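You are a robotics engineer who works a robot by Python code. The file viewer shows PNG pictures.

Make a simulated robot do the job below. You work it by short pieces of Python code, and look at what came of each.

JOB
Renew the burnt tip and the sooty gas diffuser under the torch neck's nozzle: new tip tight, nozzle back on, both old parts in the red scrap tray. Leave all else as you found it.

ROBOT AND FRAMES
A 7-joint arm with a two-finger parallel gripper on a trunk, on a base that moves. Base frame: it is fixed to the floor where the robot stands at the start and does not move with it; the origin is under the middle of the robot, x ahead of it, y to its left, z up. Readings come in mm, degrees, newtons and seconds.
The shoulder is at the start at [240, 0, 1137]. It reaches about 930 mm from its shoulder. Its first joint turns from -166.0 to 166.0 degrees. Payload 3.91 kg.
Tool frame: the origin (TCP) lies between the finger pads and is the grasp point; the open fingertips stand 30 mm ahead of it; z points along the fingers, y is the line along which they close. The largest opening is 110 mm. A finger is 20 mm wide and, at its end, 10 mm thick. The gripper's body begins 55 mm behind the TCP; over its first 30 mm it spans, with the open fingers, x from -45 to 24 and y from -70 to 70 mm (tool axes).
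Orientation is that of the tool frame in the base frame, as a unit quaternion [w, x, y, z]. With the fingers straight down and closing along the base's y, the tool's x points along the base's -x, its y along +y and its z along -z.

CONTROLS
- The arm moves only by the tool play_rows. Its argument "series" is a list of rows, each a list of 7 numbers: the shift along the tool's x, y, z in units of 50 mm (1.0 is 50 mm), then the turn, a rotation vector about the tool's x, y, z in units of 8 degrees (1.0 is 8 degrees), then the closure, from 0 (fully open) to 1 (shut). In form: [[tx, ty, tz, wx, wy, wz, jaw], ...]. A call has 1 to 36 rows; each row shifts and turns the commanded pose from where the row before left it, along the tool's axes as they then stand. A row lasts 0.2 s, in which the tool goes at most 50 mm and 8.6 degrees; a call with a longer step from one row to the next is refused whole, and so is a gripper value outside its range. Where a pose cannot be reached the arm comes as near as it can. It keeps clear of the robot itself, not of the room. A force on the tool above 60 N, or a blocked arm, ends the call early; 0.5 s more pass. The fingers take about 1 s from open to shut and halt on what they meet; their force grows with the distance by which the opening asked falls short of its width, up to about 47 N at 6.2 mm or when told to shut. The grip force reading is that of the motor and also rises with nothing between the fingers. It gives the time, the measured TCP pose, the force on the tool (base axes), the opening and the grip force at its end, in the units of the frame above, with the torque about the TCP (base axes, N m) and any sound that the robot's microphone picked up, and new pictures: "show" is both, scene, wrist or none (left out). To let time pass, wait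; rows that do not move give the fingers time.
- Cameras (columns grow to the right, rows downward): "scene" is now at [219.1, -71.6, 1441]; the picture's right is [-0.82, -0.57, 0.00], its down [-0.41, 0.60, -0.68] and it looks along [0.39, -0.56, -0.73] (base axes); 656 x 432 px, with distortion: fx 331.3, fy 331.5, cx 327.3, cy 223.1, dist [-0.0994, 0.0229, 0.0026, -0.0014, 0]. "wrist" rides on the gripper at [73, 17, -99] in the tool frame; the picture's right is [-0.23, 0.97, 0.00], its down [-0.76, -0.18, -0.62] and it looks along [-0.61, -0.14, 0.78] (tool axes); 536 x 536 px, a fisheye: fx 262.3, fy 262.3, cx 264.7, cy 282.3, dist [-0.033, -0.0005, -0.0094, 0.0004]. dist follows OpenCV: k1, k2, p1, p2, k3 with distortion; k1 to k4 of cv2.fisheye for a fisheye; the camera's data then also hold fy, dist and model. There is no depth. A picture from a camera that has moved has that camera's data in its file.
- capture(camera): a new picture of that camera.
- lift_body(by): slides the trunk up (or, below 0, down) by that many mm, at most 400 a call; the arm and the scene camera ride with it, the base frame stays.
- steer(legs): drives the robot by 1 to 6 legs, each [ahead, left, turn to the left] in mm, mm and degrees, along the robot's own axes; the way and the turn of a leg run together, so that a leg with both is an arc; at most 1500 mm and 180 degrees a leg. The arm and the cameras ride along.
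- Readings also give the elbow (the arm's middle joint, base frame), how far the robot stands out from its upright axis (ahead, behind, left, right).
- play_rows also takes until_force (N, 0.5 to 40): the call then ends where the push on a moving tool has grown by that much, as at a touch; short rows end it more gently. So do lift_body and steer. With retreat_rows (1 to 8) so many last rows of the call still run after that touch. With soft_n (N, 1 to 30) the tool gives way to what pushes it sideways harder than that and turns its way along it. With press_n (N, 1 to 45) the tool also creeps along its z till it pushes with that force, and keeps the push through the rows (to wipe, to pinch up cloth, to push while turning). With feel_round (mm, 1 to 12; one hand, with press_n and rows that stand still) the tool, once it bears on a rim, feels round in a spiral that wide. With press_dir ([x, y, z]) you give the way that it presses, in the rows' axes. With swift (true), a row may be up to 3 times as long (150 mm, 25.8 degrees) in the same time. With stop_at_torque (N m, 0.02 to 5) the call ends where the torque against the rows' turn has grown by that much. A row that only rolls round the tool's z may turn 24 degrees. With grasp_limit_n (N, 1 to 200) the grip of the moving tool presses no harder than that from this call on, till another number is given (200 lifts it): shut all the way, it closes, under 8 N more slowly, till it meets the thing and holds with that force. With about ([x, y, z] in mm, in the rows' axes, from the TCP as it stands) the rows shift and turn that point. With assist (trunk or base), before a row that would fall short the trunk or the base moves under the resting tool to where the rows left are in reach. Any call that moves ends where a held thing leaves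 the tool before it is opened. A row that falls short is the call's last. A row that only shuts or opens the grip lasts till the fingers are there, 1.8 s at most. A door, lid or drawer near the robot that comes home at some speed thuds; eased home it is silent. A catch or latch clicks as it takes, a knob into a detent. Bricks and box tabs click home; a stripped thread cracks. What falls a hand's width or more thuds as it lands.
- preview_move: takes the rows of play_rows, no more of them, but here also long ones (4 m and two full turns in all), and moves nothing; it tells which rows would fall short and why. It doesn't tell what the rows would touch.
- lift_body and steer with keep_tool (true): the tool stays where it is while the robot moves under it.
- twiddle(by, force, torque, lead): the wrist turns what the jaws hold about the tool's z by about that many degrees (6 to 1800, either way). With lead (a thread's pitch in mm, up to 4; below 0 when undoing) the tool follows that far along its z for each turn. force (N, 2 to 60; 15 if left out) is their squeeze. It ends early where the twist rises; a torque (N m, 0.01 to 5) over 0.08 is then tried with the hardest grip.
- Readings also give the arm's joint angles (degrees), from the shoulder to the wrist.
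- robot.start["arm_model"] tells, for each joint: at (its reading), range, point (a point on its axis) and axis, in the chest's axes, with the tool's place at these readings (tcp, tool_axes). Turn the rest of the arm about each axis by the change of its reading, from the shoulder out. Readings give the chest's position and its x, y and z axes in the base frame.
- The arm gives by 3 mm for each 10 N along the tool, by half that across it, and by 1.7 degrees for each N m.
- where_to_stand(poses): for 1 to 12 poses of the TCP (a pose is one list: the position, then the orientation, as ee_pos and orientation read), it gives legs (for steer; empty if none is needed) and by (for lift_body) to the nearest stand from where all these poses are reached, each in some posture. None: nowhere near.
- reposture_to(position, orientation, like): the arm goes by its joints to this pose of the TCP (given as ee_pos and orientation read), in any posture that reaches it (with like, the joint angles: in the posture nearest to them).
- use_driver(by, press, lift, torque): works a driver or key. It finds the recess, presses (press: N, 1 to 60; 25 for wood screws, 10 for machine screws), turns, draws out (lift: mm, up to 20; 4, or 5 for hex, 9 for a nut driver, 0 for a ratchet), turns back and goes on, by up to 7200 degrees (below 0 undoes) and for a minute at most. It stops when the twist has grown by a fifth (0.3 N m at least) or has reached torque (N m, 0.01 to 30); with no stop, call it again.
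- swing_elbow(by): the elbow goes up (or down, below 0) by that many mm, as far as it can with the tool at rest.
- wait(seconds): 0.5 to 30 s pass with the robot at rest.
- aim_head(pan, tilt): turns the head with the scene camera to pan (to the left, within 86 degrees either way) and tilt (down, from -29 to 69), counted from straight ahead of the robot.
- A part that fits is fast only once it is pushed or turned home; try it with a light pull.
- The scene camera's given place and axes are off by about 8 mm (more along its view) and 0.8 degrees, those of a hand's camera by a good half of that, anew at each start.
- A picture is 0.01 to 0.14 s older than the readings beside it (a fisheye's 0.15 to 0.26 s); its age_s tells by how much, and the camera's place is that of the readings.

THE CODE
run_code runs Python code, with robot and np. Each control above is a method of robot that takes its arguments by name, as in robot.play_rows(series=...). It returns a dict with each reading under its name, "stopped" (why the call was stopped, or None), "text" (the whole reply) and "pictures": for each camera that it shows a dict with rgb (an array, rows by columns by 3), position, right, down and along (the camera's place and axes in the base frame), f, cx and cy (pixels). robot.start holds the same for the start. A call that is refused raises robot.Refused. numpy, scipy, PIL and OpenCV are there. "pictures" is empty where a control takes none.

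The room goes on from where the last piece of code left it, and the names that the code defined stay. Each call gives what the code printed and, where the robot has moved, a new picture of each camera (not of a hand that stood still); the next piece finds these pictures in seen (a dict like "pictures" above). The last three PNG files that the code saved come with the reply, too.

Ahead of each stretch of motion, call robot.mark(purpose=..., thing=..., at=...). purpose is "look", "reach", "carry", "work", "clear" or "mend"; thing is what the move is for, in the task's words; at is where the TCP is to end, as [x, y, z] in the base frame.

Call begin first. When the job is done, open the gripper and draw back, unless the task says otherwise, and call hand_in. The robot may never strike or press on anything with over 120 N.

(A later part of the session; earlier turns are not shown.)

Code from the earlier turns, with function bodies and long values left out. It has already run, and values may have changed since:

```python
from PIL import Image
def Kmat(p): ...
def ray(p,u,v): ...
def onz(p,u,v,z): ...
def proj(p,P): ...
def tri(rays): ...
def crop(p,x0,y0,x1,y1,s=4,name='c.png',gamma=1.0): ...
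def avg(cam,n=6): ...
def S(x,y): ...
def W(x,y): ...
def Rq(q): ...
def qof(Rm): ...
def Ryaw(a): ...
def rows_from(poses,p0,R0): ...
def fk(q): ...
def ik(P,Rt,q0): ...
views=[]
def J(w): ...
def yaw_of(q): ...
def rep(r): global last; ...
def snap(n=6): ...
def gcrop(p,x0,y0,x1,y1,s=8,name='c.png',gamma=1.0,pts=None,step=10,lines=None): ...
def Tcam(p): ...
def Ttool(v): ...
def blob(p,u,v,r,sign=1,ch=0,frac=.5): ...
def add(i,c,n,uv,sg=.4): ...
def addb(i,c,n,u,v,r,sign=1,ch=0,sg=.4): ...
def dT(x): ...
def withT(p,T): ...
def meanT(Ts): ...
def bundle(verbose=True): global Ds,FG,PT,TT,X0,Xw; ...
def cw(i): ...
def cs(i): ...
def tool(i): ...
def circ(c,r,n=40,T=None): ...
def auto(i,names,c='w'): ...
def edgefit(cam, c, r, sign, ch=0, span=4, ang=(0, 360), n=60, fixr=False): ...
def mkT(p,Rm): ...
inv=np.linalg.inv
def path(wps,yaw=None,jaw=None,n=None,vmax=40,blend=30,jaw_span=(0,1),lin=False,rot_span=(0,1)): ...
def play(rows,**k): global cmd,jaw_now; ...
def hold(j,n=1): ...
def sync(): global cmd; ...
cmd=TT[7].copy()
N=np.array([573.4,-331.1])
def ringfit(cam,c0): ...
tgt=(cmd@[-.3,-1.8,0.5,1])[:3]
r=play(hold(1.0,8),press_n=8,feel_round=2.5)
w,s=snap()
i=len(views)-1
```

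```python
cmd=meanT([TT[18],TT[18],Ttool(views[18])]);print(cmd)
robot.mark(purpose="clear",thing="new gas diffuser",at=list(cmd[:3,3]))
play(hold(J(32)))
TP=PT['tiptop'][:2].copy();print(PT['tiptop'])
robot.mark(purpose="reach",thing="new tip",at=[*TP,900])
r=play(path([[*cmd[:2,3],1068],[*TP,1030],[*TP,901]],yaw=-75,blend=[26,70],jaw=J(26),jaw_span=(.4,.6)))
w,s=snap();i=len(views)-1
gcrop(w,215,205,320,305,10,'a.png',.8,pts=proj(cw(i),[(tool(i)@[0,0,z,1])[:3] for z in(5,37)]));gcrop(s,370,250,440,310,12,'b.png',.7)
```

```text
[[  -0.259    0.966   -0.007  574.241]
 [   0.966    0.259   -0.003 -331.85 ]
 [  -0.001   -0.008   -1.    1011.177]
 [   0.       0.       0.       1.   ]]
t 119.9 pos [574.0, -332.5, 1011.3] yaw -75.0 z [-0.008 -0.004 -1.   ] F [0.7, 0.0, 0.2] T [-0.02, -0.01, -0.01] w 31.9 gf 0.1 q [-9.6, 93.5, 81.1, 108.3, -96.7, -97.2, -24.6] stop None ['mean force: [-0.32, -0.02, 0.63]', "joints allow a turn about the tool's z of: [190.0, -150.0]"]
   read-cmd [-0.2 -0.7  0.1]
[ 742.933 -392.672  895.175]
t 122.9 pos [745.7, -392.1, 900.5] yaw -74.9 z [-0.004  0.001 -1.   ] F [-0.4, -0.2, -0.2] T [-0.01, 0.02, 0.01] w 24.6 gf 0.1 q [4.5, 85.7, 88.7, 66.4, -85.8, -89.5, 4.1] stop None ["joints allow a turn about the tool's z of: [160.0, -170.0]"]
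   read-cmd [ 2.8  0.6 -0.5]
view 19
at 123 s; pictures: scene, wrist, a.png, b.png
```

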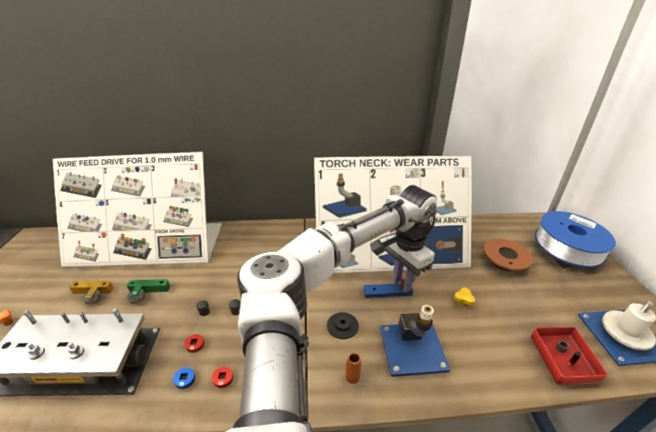

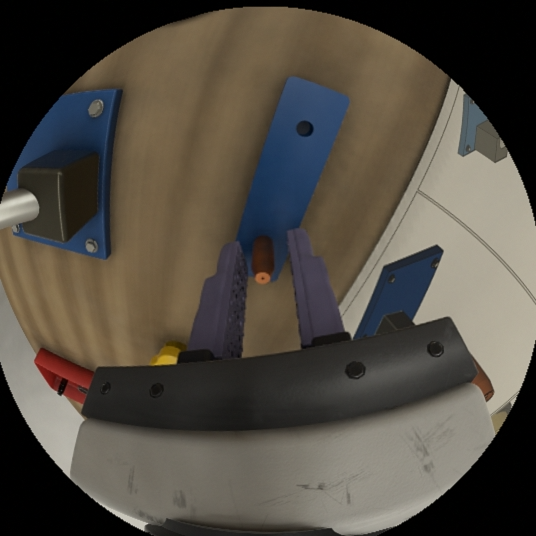

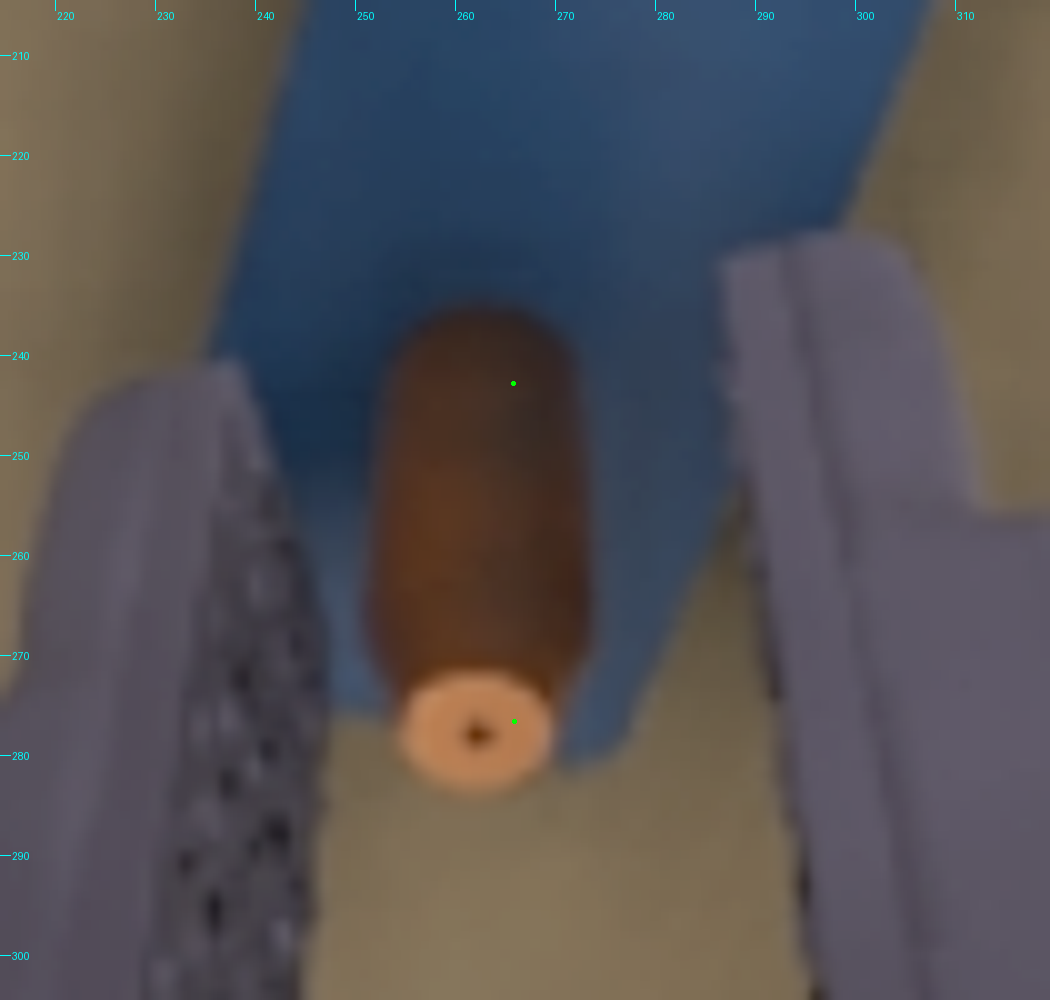

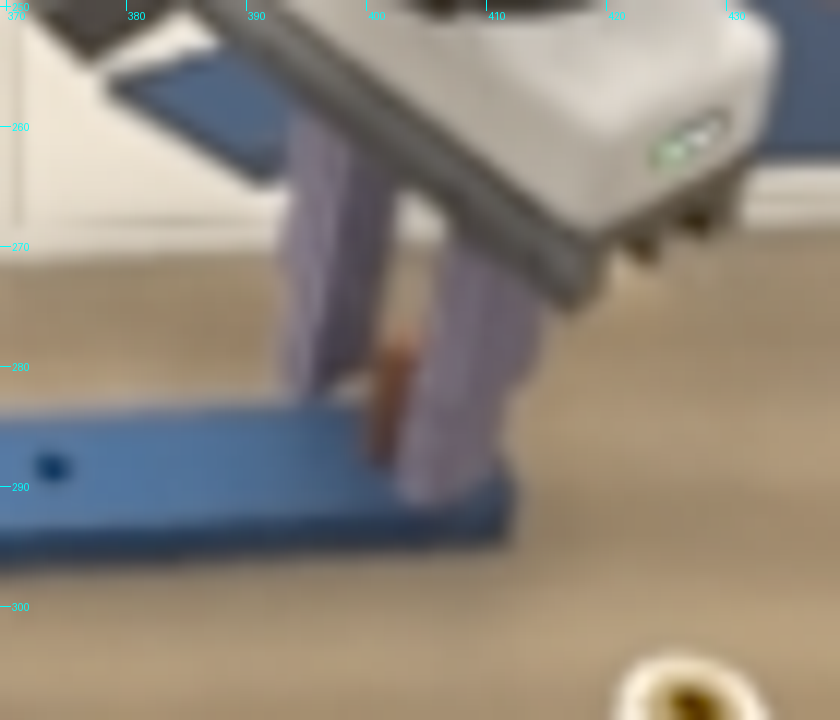

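```python
add(19,'w','tiptop',(262.2,277.9),.2);auto(19,['hole'])
gcrop(views[19]['w'],70,85,130,265,6,'a.png',.7,pts=proj(cw(19),[PT['fL'],PT['fR']]))
add(19,'w','fL',(96.2,107.5),1.5);add(19,'w','fR',(91.3,245.3),1.5)
bundle(False);print(TT[19],PT['tiptop'],PT['hole'],inv(TT[19])@np.r_[PT['tiptop'],1])
```

```text
19 w hole (np.float64(304.6), np.float64(129.1)) (304.4, 128.26)
[[  -0.26     0.966   -0.005  745.164]
 [   0.966    0.26     0.    -391.882]
 [   0.001   -0.004   -1.     900.323]
 [   0.       0.       0.       1.   ]] [ 743.333 -392.741  895.242] [ 761.594 -325.083  864.281] [-0.36  -1.969  5.089  1.   ]
at 123 s; pictures: a.png
```

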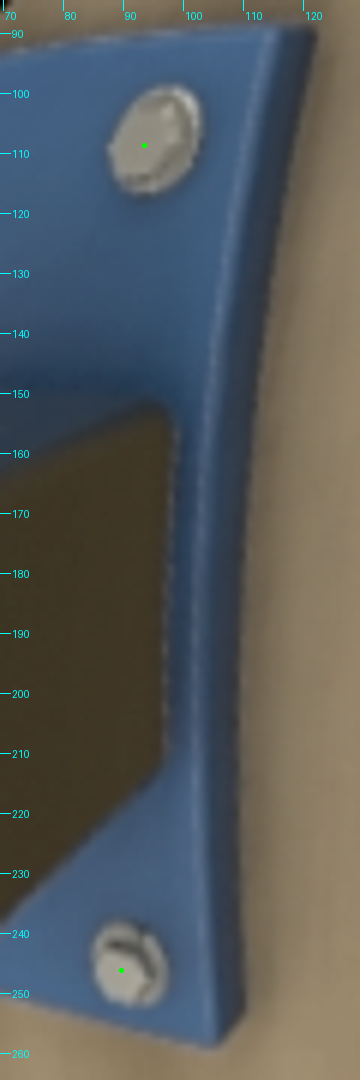

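```python
tgt=(cmd@[-.3,-1.7,0.3,1])[:3]
robot.mark(purpose="reach",thing="new tip",at=list(tgt))
r=play(path([tgt],jaw=J(18),n=2)+hold(1.0),grasp_limit_n=35)
snap(3)
if 7<r['grip_width']<13 and np.linalg.norm(r['wrist_force'])<12:
    robot.mark(purpose="carry",thing="new tip",at=[*N,1046])
    r=play(path([tgt+[0,0,18]],n=4,lin=True),until_force=15)
w,s=snap();i=len(views)-1
gcrop(w,215,205,320,305,10,'a.png',.8,pts=proj(cw(i),[(tool(i)@[0,0,z,1])[:3] for z in(5,37,44)]));gcrop(s,355,250,440,310,12,'b.png',.7)
```

```text
t 124.9 pos [742.2, -393.9, 899.6] yaw -74.9 z [-0.004  0.001 -1.   ] F [0.0, 0.4, -0.5] T [0.01, -0.01, -0.02] w 10.3 gf 28.2 q [4.4, 85.7, 88.7, 67.0, -85.7, -89.6, 3.5] stop None ["joints allow a turn about the tool's z of: [160.0, -170.0]"]
   read-cmd [ 0.8 -0.5 -1.1]
view 20
t 126.2 pos [743.5, -393.6, 918.2] yaw -74.9 z [-0.004  0.001 -1.   ] F [-0.6, 0.8, -0.3] T [-0.01, 0.0, 0.03] w 10.3 gf 27.8 q [4.6, 87.1, 88.4, 66.9, -86.9, -90.5, 3.5] stop None ["joints allow a turn about the tool's z of: [160.0, -170.0]"]
   read-cmd [ 2.1 -0.2 -0.5]
view 21
at 126 s; pictures: scene, wrist, a.png, b.png
```

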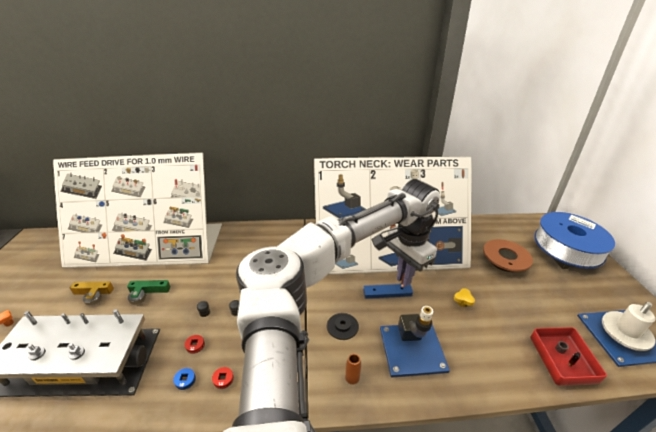

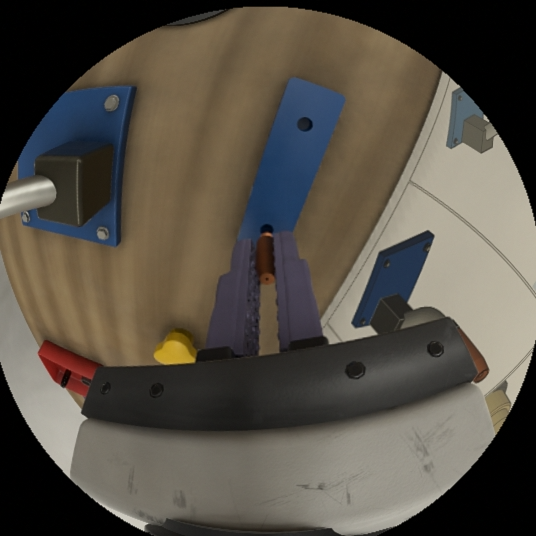

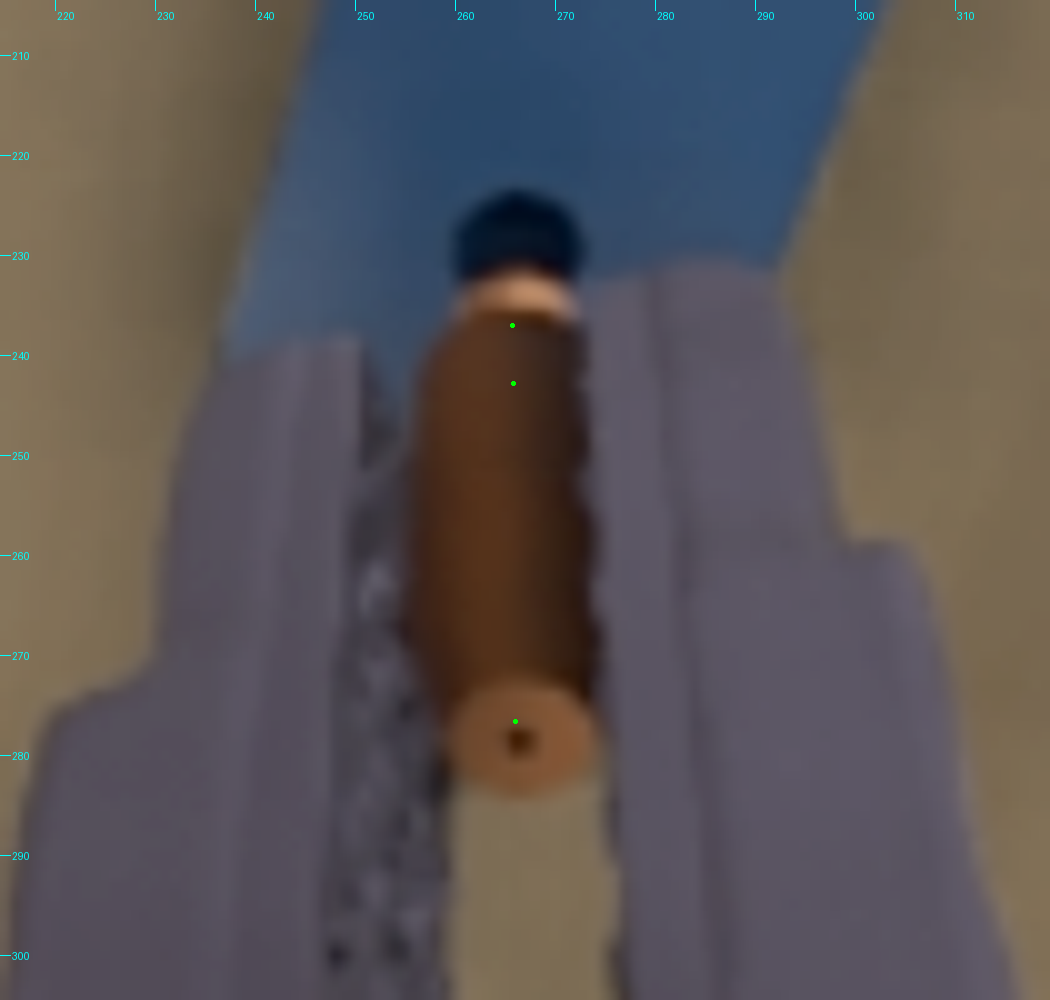

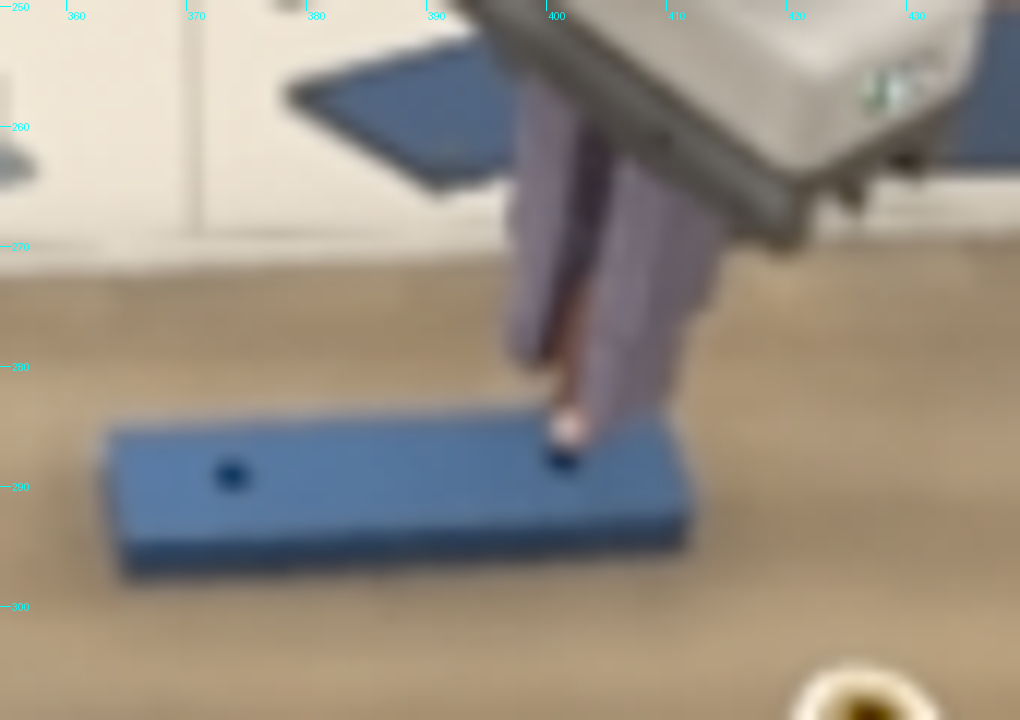

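```python
cmd[:3,3]+=[1.4,-0.1,-0.7]
cmd[:3,:3]=meanT([cmd,TT[19]])[:3,:3]
robot.mark(purpose="carry",thing="new tip",at=[*N,1047])
r=play(path([[*cmd[:2,3],1070],[*N,1092],[*N,1047]],yaw=-75,blend=[70,22]))
w,s=snap();i=len(views)-1
auto(i,['nL','nR','fL','fR','hole']);bundle(False);print(TT[i]);print('end',TT[i]@[0,0,45,1])
gcrop(w,230,190,300,290,12,'a.png',.8,pts=proj(cw(i),[(tool(i)@[0,0,z,1])[:3] for z in(5,45,TT[i][2,3]-994)]),lines=[proj(cw(i),circ([*N,994],7.6))]);gcrop(s,405,280,455,335,14,'b.png',.8)
```

```text
t 129.3 pos [573.8, -329.9, 1046.2] yaw -74.9 z [-0.003  0.002 -1.   ] F [0.8, 0.4, 0.1] T [-0.02, 0.01, 0.0] w 10.3 gf 27.7 q [-9.9, 99.8, 80.4, 107.4, -102.4, -96.2, -24.1] stop None ["joints allow a turn about the tool's z of: [190.0, -150.0]"]
   read-cmd [ 0.4  1.2 -0.8]
view 22
22 w nL (np.float64(249.2), np.float64(127.1)) (249.86, 126.96)
22 w nR (np.float64(226.6), np.float64(206.3)) (227.37, 206.3)
22 w fL (np.float64(335.3), np.float64(155.0)) (335.79, 154.92)
22 w fR (np.float64(304.6), np.float64(227.9)) (305.32, 227.65)
22 w hole (np.float64(419.3), np.float64(190.0)) (419.66, 189.8)
[[  -0.26     0.966   -0.004  572.818]
 [   0.966    0.26     0.002 -330.498]
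 [   0.003   -0.003   -1.    1046.755]
 [   0.       0.       0.       1.   ]]
end [ 572.631 -330.406 1001.755    1.   ]
at 129 s; pictures: scene, wrist, a.png, b.png
```

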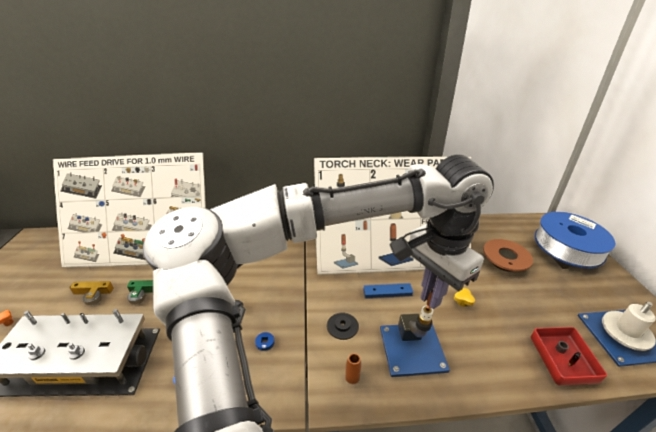

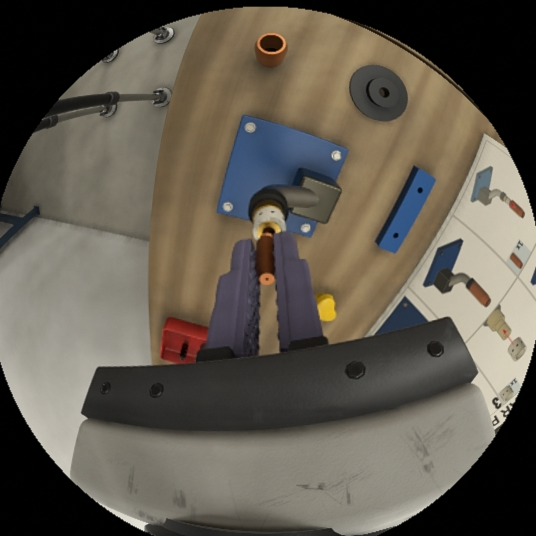

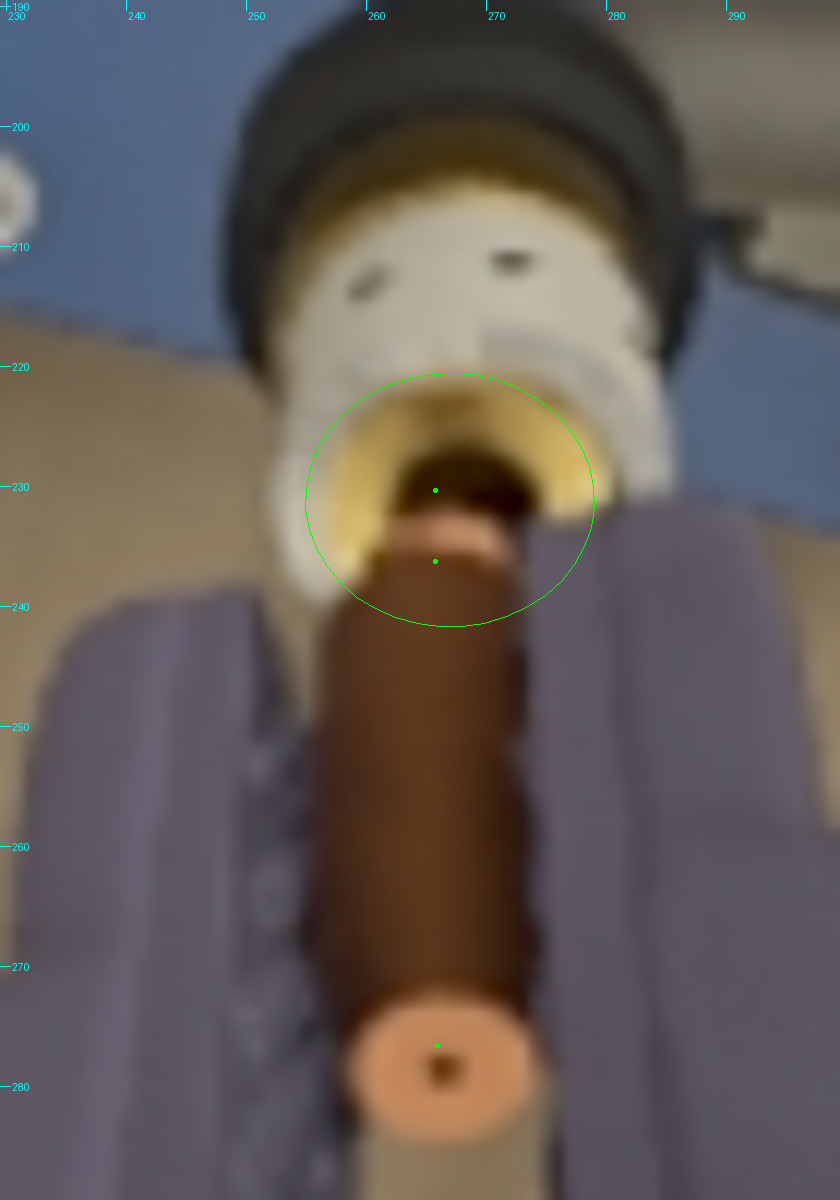

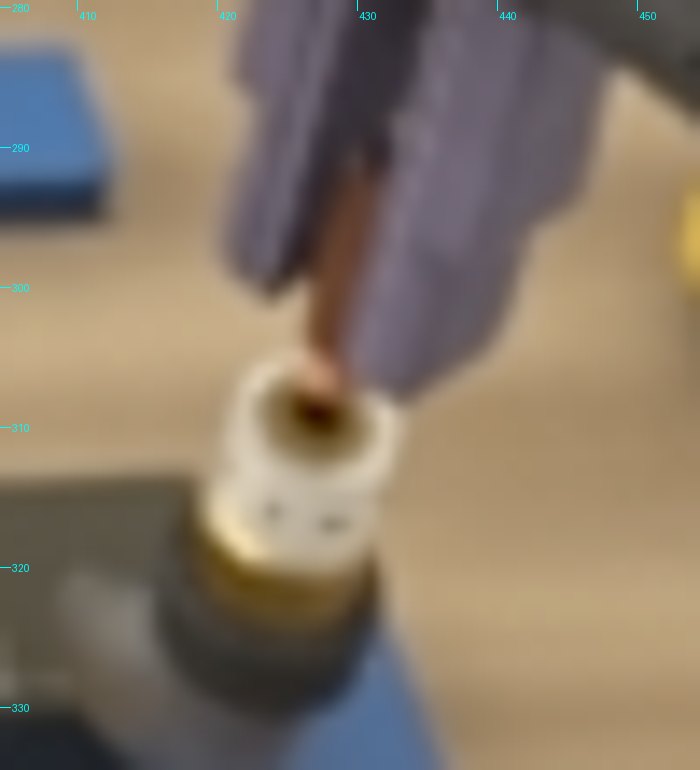

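```python
a=(cmd@[-.8,1.1,3,1])[:3]
robot.mark(purpose="carry",thing="new tip",at=[*N,1035])
r=play(path([a,a-[0,0,13]],n=10,lin=True,blend=1),until_force=3)
w,s=snap();i=len(views)-1
auto(i,['nL','nR','fL','fR','hole']);bundle(False);print(TT[i]);print('end',TT[i]@[0,0,45,1])
gcrop(w,230,190,300,290,12,'a.png',.8,pts=proj(cw(i),[(tool(i)@[0,0,z,1])[:3] for z in(5,45,TT[i][2,3]-994)]));gcrop(s,405,280,455,335,14,'b.png',.8)
```

```text
t 131.3 pos [573.6, -330.4, 1036.1] yaw -74.9 z [-0.     0.003 -1.   ] F [-1.0, -0.1, -0.2] T [0.02, -0.02, -0.02] w 10.3 gf 27.7 q [-10.0, 98.9, 81.2, 107.7, -101.3, -95.7, -24.1] stop stopped in row 8: the force on the tool changed by as much as was asked; the commanded pose now lies on the row's line, as far along as the tool got ["joints allow a turn about the tool's z of: [190.0, -150.0]", "stopped in row 8: the force on the tool changed by as much as was asked; the commanded pose now lies on the row's line, as far along as the tool got"]
   read-cmd [-1.1  1.2  5.1]
   resync position
view 23
23 w nL (np.float64(247.9), np.float64(127.5)) (247.85, 127.39)
23 w nR (np.float64(224.7), np.float64(209.5)) (224.77, 209.37)
23 w fL (np.float64(337.0), np.float64(156.5)) (336.9, 156.26)
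23 w fR (np.float64(305.2), np.float64(231.6)) (305.19, 231.25)
23 w hole (np.float64(422.7), np.float64(192.5)) (422.69, 192.2)
[[  -0.261    0.965   -0.     573.52 ]
 [   0.965    0.261    0.002 -330.864]
 [   0.002    0.      -1.    1036.388]
 [   0.       0.       0.       1.   ]]
end [ 573.5   -330.77   991.388    1.   ]
at 131 s; pictures: scene, wrist, a.png, b.png
```

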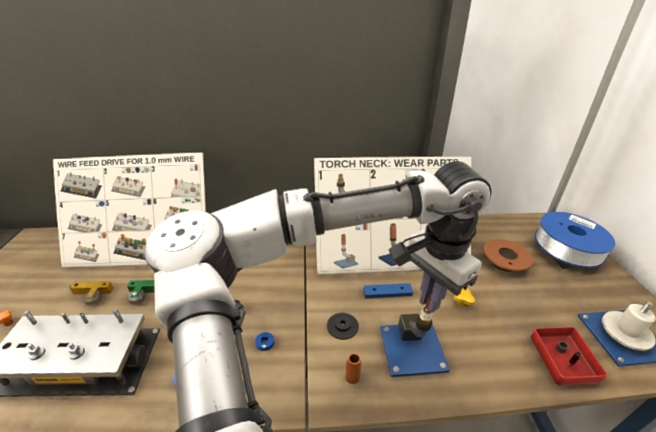

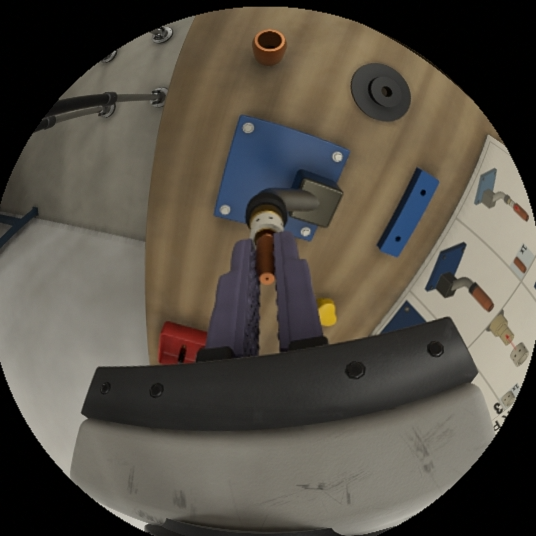

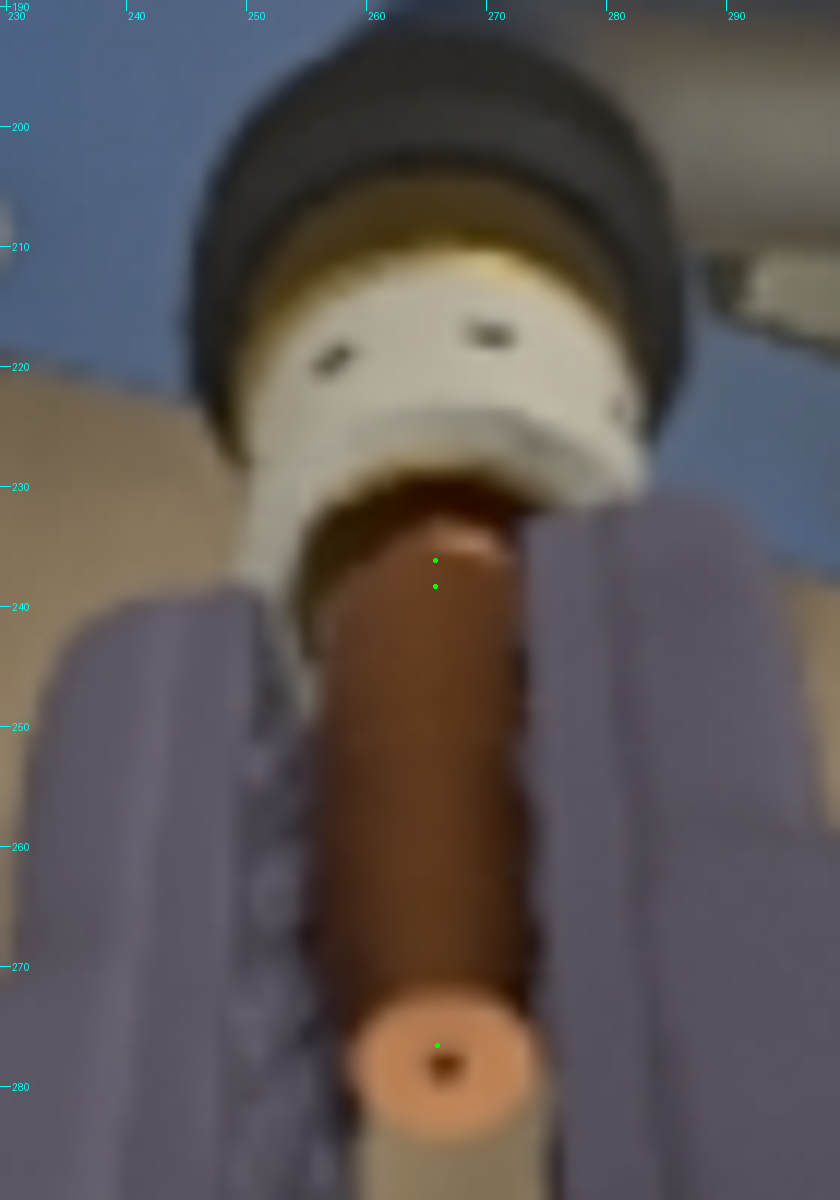

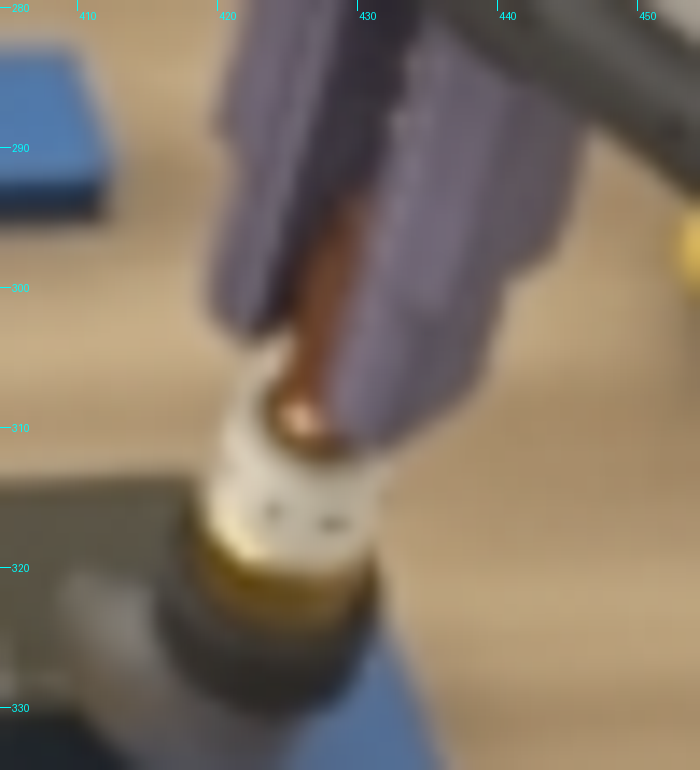

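```python
robot.mark(purpose="work",thing="new tip",at=[*N,1031])
r=play([[0,0,0,0,0,a/8,1.0] for a in (8,18,22,22,22,22,22,22,16,6)],press_n=4,stop_at_torque=0.2)
w,s=snap();i=len(views)-1
gcrop(w,230,190,300,290,10,'a.png',.8,pts=proj(cw(i),[(tool(i)@[0,0,z,1])[:3] for z in(5,45)]));gcrop(s,405,280,455,335,14,'b.png',.8)
```

```text
t 133.8 pos [573.9, -331.1, 1034.5] yaw 105.1 z [-0.001  0.006 -1.   ] F [-1.0, 5.2, 1.5] T [0.02, 0.0, 0.0] w 10.3 gf 28.1 q [-7.1, 86.9, 72.5, 107.6, -92.5, -107.8, 154.4] stop None ["joints allow a turn about the tool's z of: [10.0, -330.0]"]
   read-cmd [ 0.3 -0.7 -1.6]
   resync position
view 24
at 134 s; pictures: scene, wrist, a.png, b.png
```

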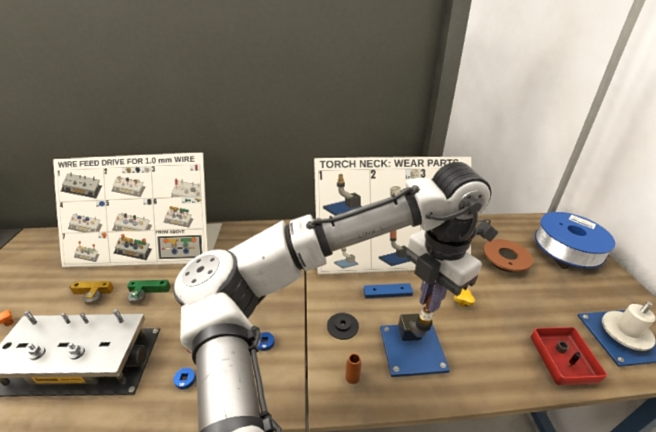

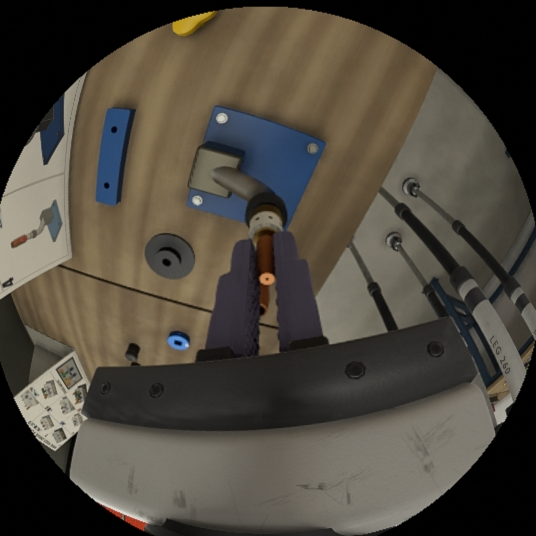

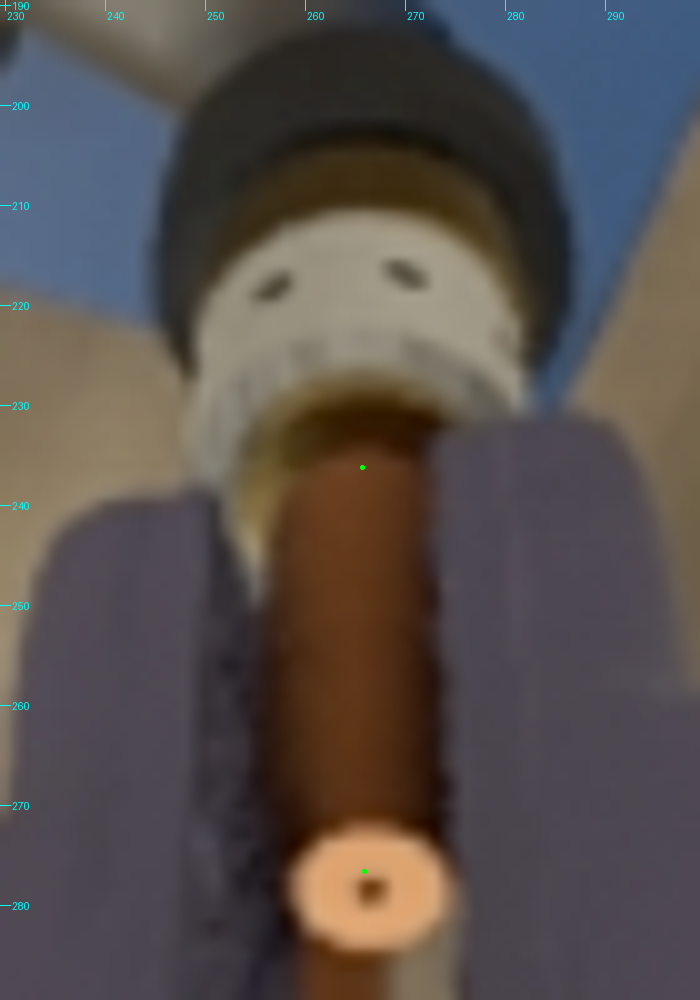

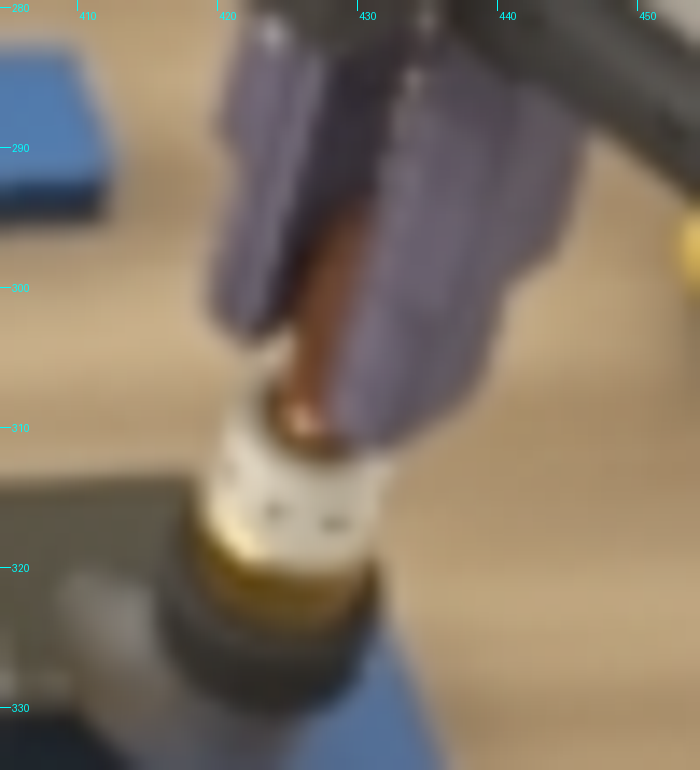

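```python
robot.mark(purpose="work",thing="new tip",at=[*N,1031])
r=play([[-0.5/50,0,0,0,0,0,1.0]],grasp_limit_n=200)
r=rep(robot.twiddle(by=1800,force=25,torque=0.35,lead=1.0))
w,s=snap();i=len(views)-1
gcrop(w,230,190,300,290,10,'a.png',.8,pts=proj(cw(i),[(tool(i)@[0,0,z,1])[:3] for z in(5,45)]));gcrop(s,405,280,455,335,14,'b.png',.8)
```

```text
t 134.5 pos [573.8, -331.1, 1034.4] yaw 105.1 z [-0.001  0.006 -1.   ] F [1.9, 3.8, 2.3] T [0.05, -0.07, -0.01] w 10.3 gf 46.9 q [-7.7, 88.6, 73.9, 107.7, -93.7, -106.0, 154.5] stop None ["joints allow a turn about the tool's z of: [10.0, -330.0]"]
   read-cmd [ 0.  -0.5 -0.1]
t 195.8 pos [573.9, -330.6, 1031.4] yaw -150.7 z [ 0.007  0.004 -1.   ] F [0.2, 0.3, 0.0] T [0.04, 0.02, 0.03] w 18.5 gf 0.1 q [-4.4, 78.8, 66.5, 108.2, -85.6, -115.9, 50.3] stop None ['mean force: [0.23, -0.09, 0.0]', 'fingers rolled: 1335.0', 'strokes: 10']
view 25
at 196 s; pictures: scene, wrist, a.png, b.png
```

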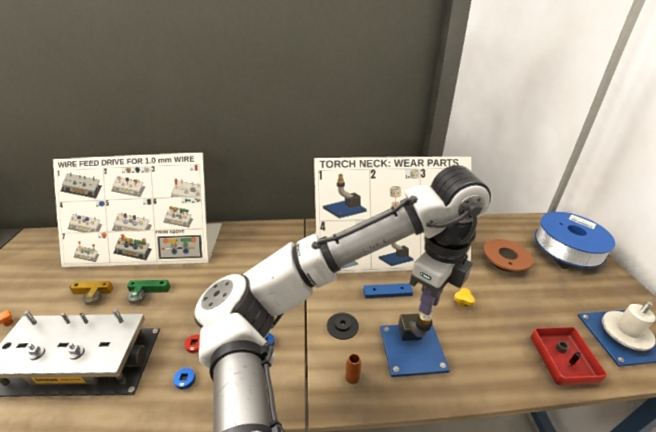

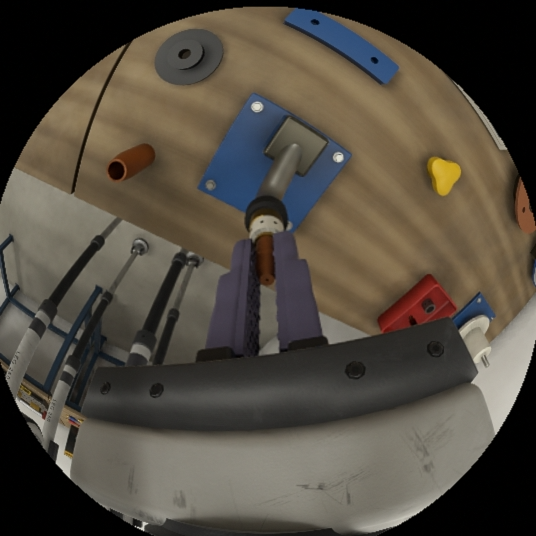

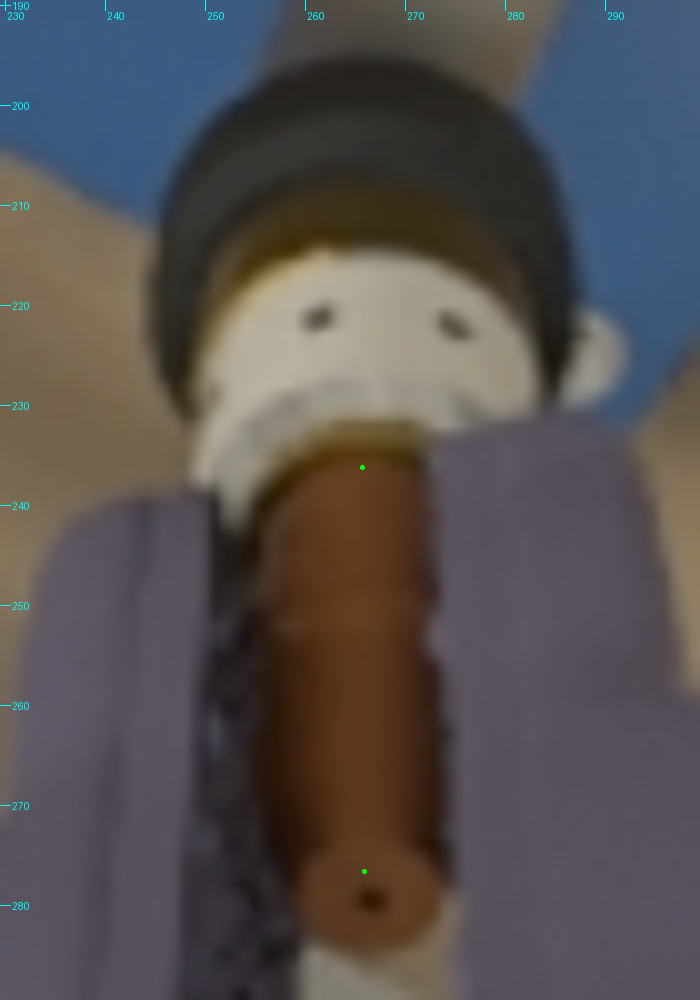

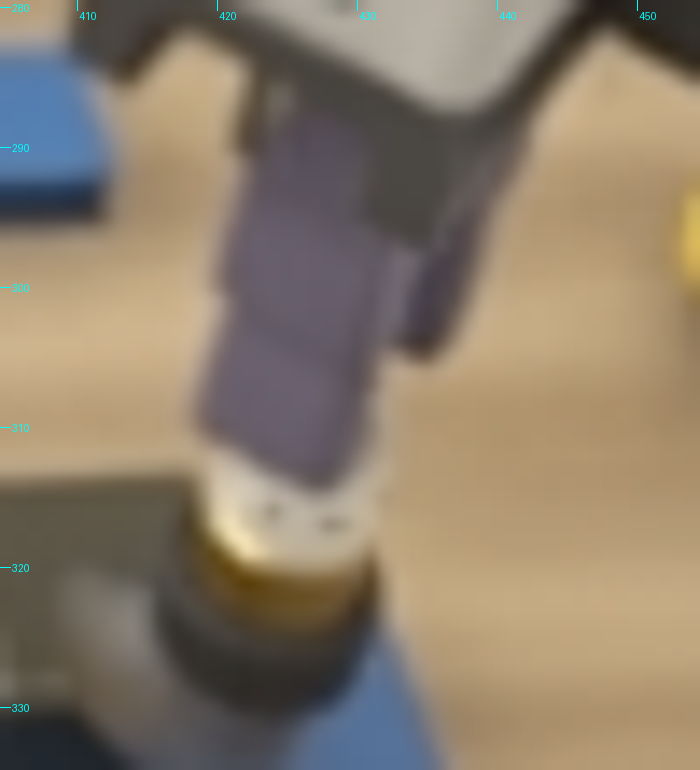

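```python
robot.mark(purpose="work",thing="new tip",at=[*N,1031])
r=rep(robot.twiddle(by=720,force=25,torque=0.35,lead=1.0))
w,s=snap();i=len(views)-1
gcrop(w,230,190,300,290,10,'a.png',.8,pts=proj(cw(i),[(tool(i)@[0,0,z,1])[:3] for z in(5,45)]));gcrop(s,405,280,455,335,14,'b.png',.8)
```

```text
t 227.7 pos [573.4, -330.8, 1030.6] yaw -150.3 z [ 0.012  0.001 -1.   ] F [0.9, 0.0, 0.4] T [0.0, -0.03, -0.01] w 18.7 gf 0.0 q [-4.7, 79.0, 67.0, 108.5, -85.5, -115.3, 50.0] stop None ['mean force: [0.08, -0.28, 0.18]', 'fingers rolled: 720.0', 'strokes: 6']
view 26
at 228 s; pictures: scene, wrist, a.png, b.png
```

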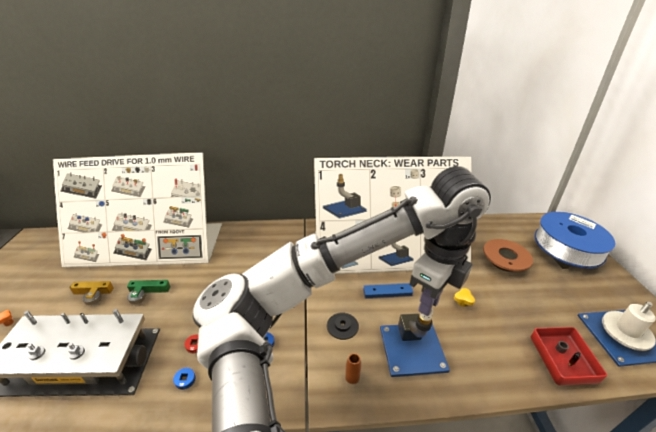

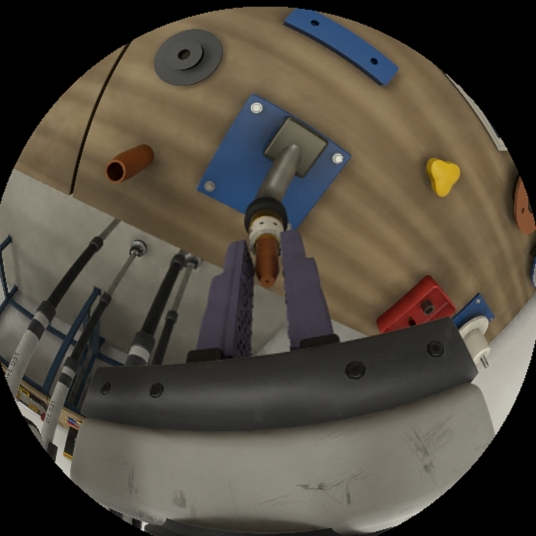

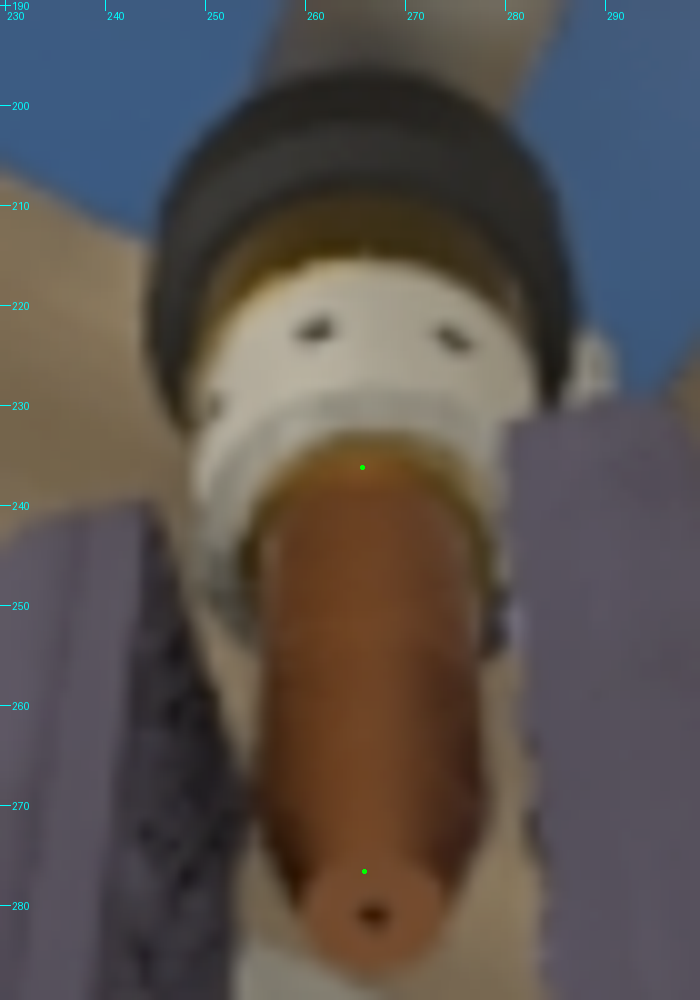

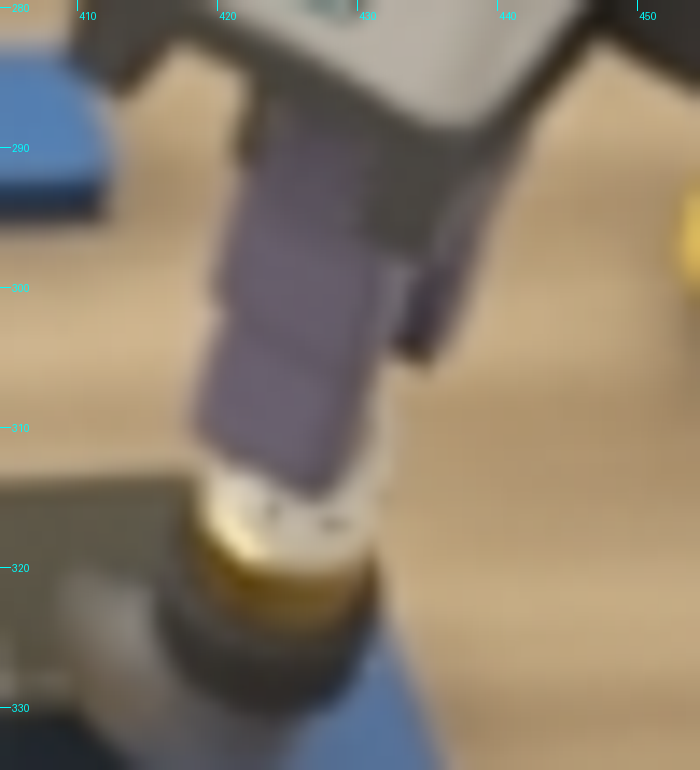

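```python
auto(24,['fL','fR','hole']);auto(25,['fL','fR']);auto(26,['fL','fR'])
add(24,'w','nR',blob(views[24]['w'],*proj(cw(24),PT['nR']),9),.8)
for k in(25,26): add(k,'w','nL',blob(views[k]['w'],*proj(cw(k),PT['nL']),9),.8)
bundle(False)
for k,uv in[(23,(266.5,278.5)),(24,(266.6,278.4)),(25,(266.6,279.4)),(26,(266.7,281.0)),(6,(266.0,278.4))]:
    o,d=ray(cw(k),*uv);t=((N-o[:2])@d[:2])/(d[:2]@d[:2]);print(k,TT[k][:3,3],o+t*d)
ims=[]
for k in(6,26):
    gcrop(views[k]['w'],242,205,290,292,13,'t.png',.6,step=5);ims.append(np.array(Image.open('t.png')))
Image.fromarray(np.hstack(ims)).save('a.png')
ims=[]
for k in(8,21):
    gcrop(views[k]['w'],242,225,290,292,13,'t.png',.6,step=5);ims.append(np.array(Image.open('t.png')))
Image.fromarray(np.hstack(ims)).save('b.png')
import os;os.remove('t.png')
for k in(6,26): print(k,[(v,tuple(views[k]['w']['rgb'][v,264:269].mean(0).astype(int).tolist())) for v in range(229,241)])
```

```text
24 w fL (np.float64(198.2), np.float64(202.7)) (196.91, 199.98)
24 w fR (np.float64(217.9), np.float64(119.7)) (221.4, 117.72)
24 w hole (np.float64(107.2), np.float64(192.4)) (108.17, 192.89)
25 w fL (np.float64(256.9), np.float64(105.9)) (256.67, 106.38)
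25 w fR (np.float64(338.0), np.float64(156.3)) (337.91, 156.8)
26 w fL (np.float64(255.9), np.float64(106.6)) (256.05, 107.32)
26 w fR (np.float64(336.8), np.float64(157.3)) (337.23, 157.83)
23 [ 573.421 -330.849 1036.394] [ 573.594 -331.093 1032.464]
24 [ 574.007 -330.458 1035.322] [ 573.821 -331.084 1032.452]
25 [ 573.442 -331.157 1031.225] [ 573.476 -331.361 1028.254]
26 [ 573.6   -331.235 1030.576] [ 573.53  -331.525 1028.659]
6 [ 573.095 -331.506 1030.204] [ 573.016 -331.115 1027.028]
6 [(229, (44, 38, 31)), (230, (38, 31, 21)), (231, (30, 22, 10)), (232, (28, 18, 5)), (233, (24, 14, 2)), (234, (27, 15, 2)), (235, (31, 18, 6)), (236, (31, 17, 6)), (237, (29, 16, 6)), (238, (28, 16, 6)), (239, (28, 15, 6)), (240, (27, 15, 6))]
26 [(229, (133, 128, 112)), (230, (128, 123, 108)), (231, (127, 121, 106)), (232, (123, 114, 95)), (233, (94, 79, 52)), (234, (85, 64, 29)), (235, (92, 62, 24)), (236, (97, 60, 21)), (237, (96, 55, 20)), (238, (90, 49, 19)), (239, (84, 44, 18)), (240, (84, 45, 20))]
at 228 s; pictures: a.png, b.png
```

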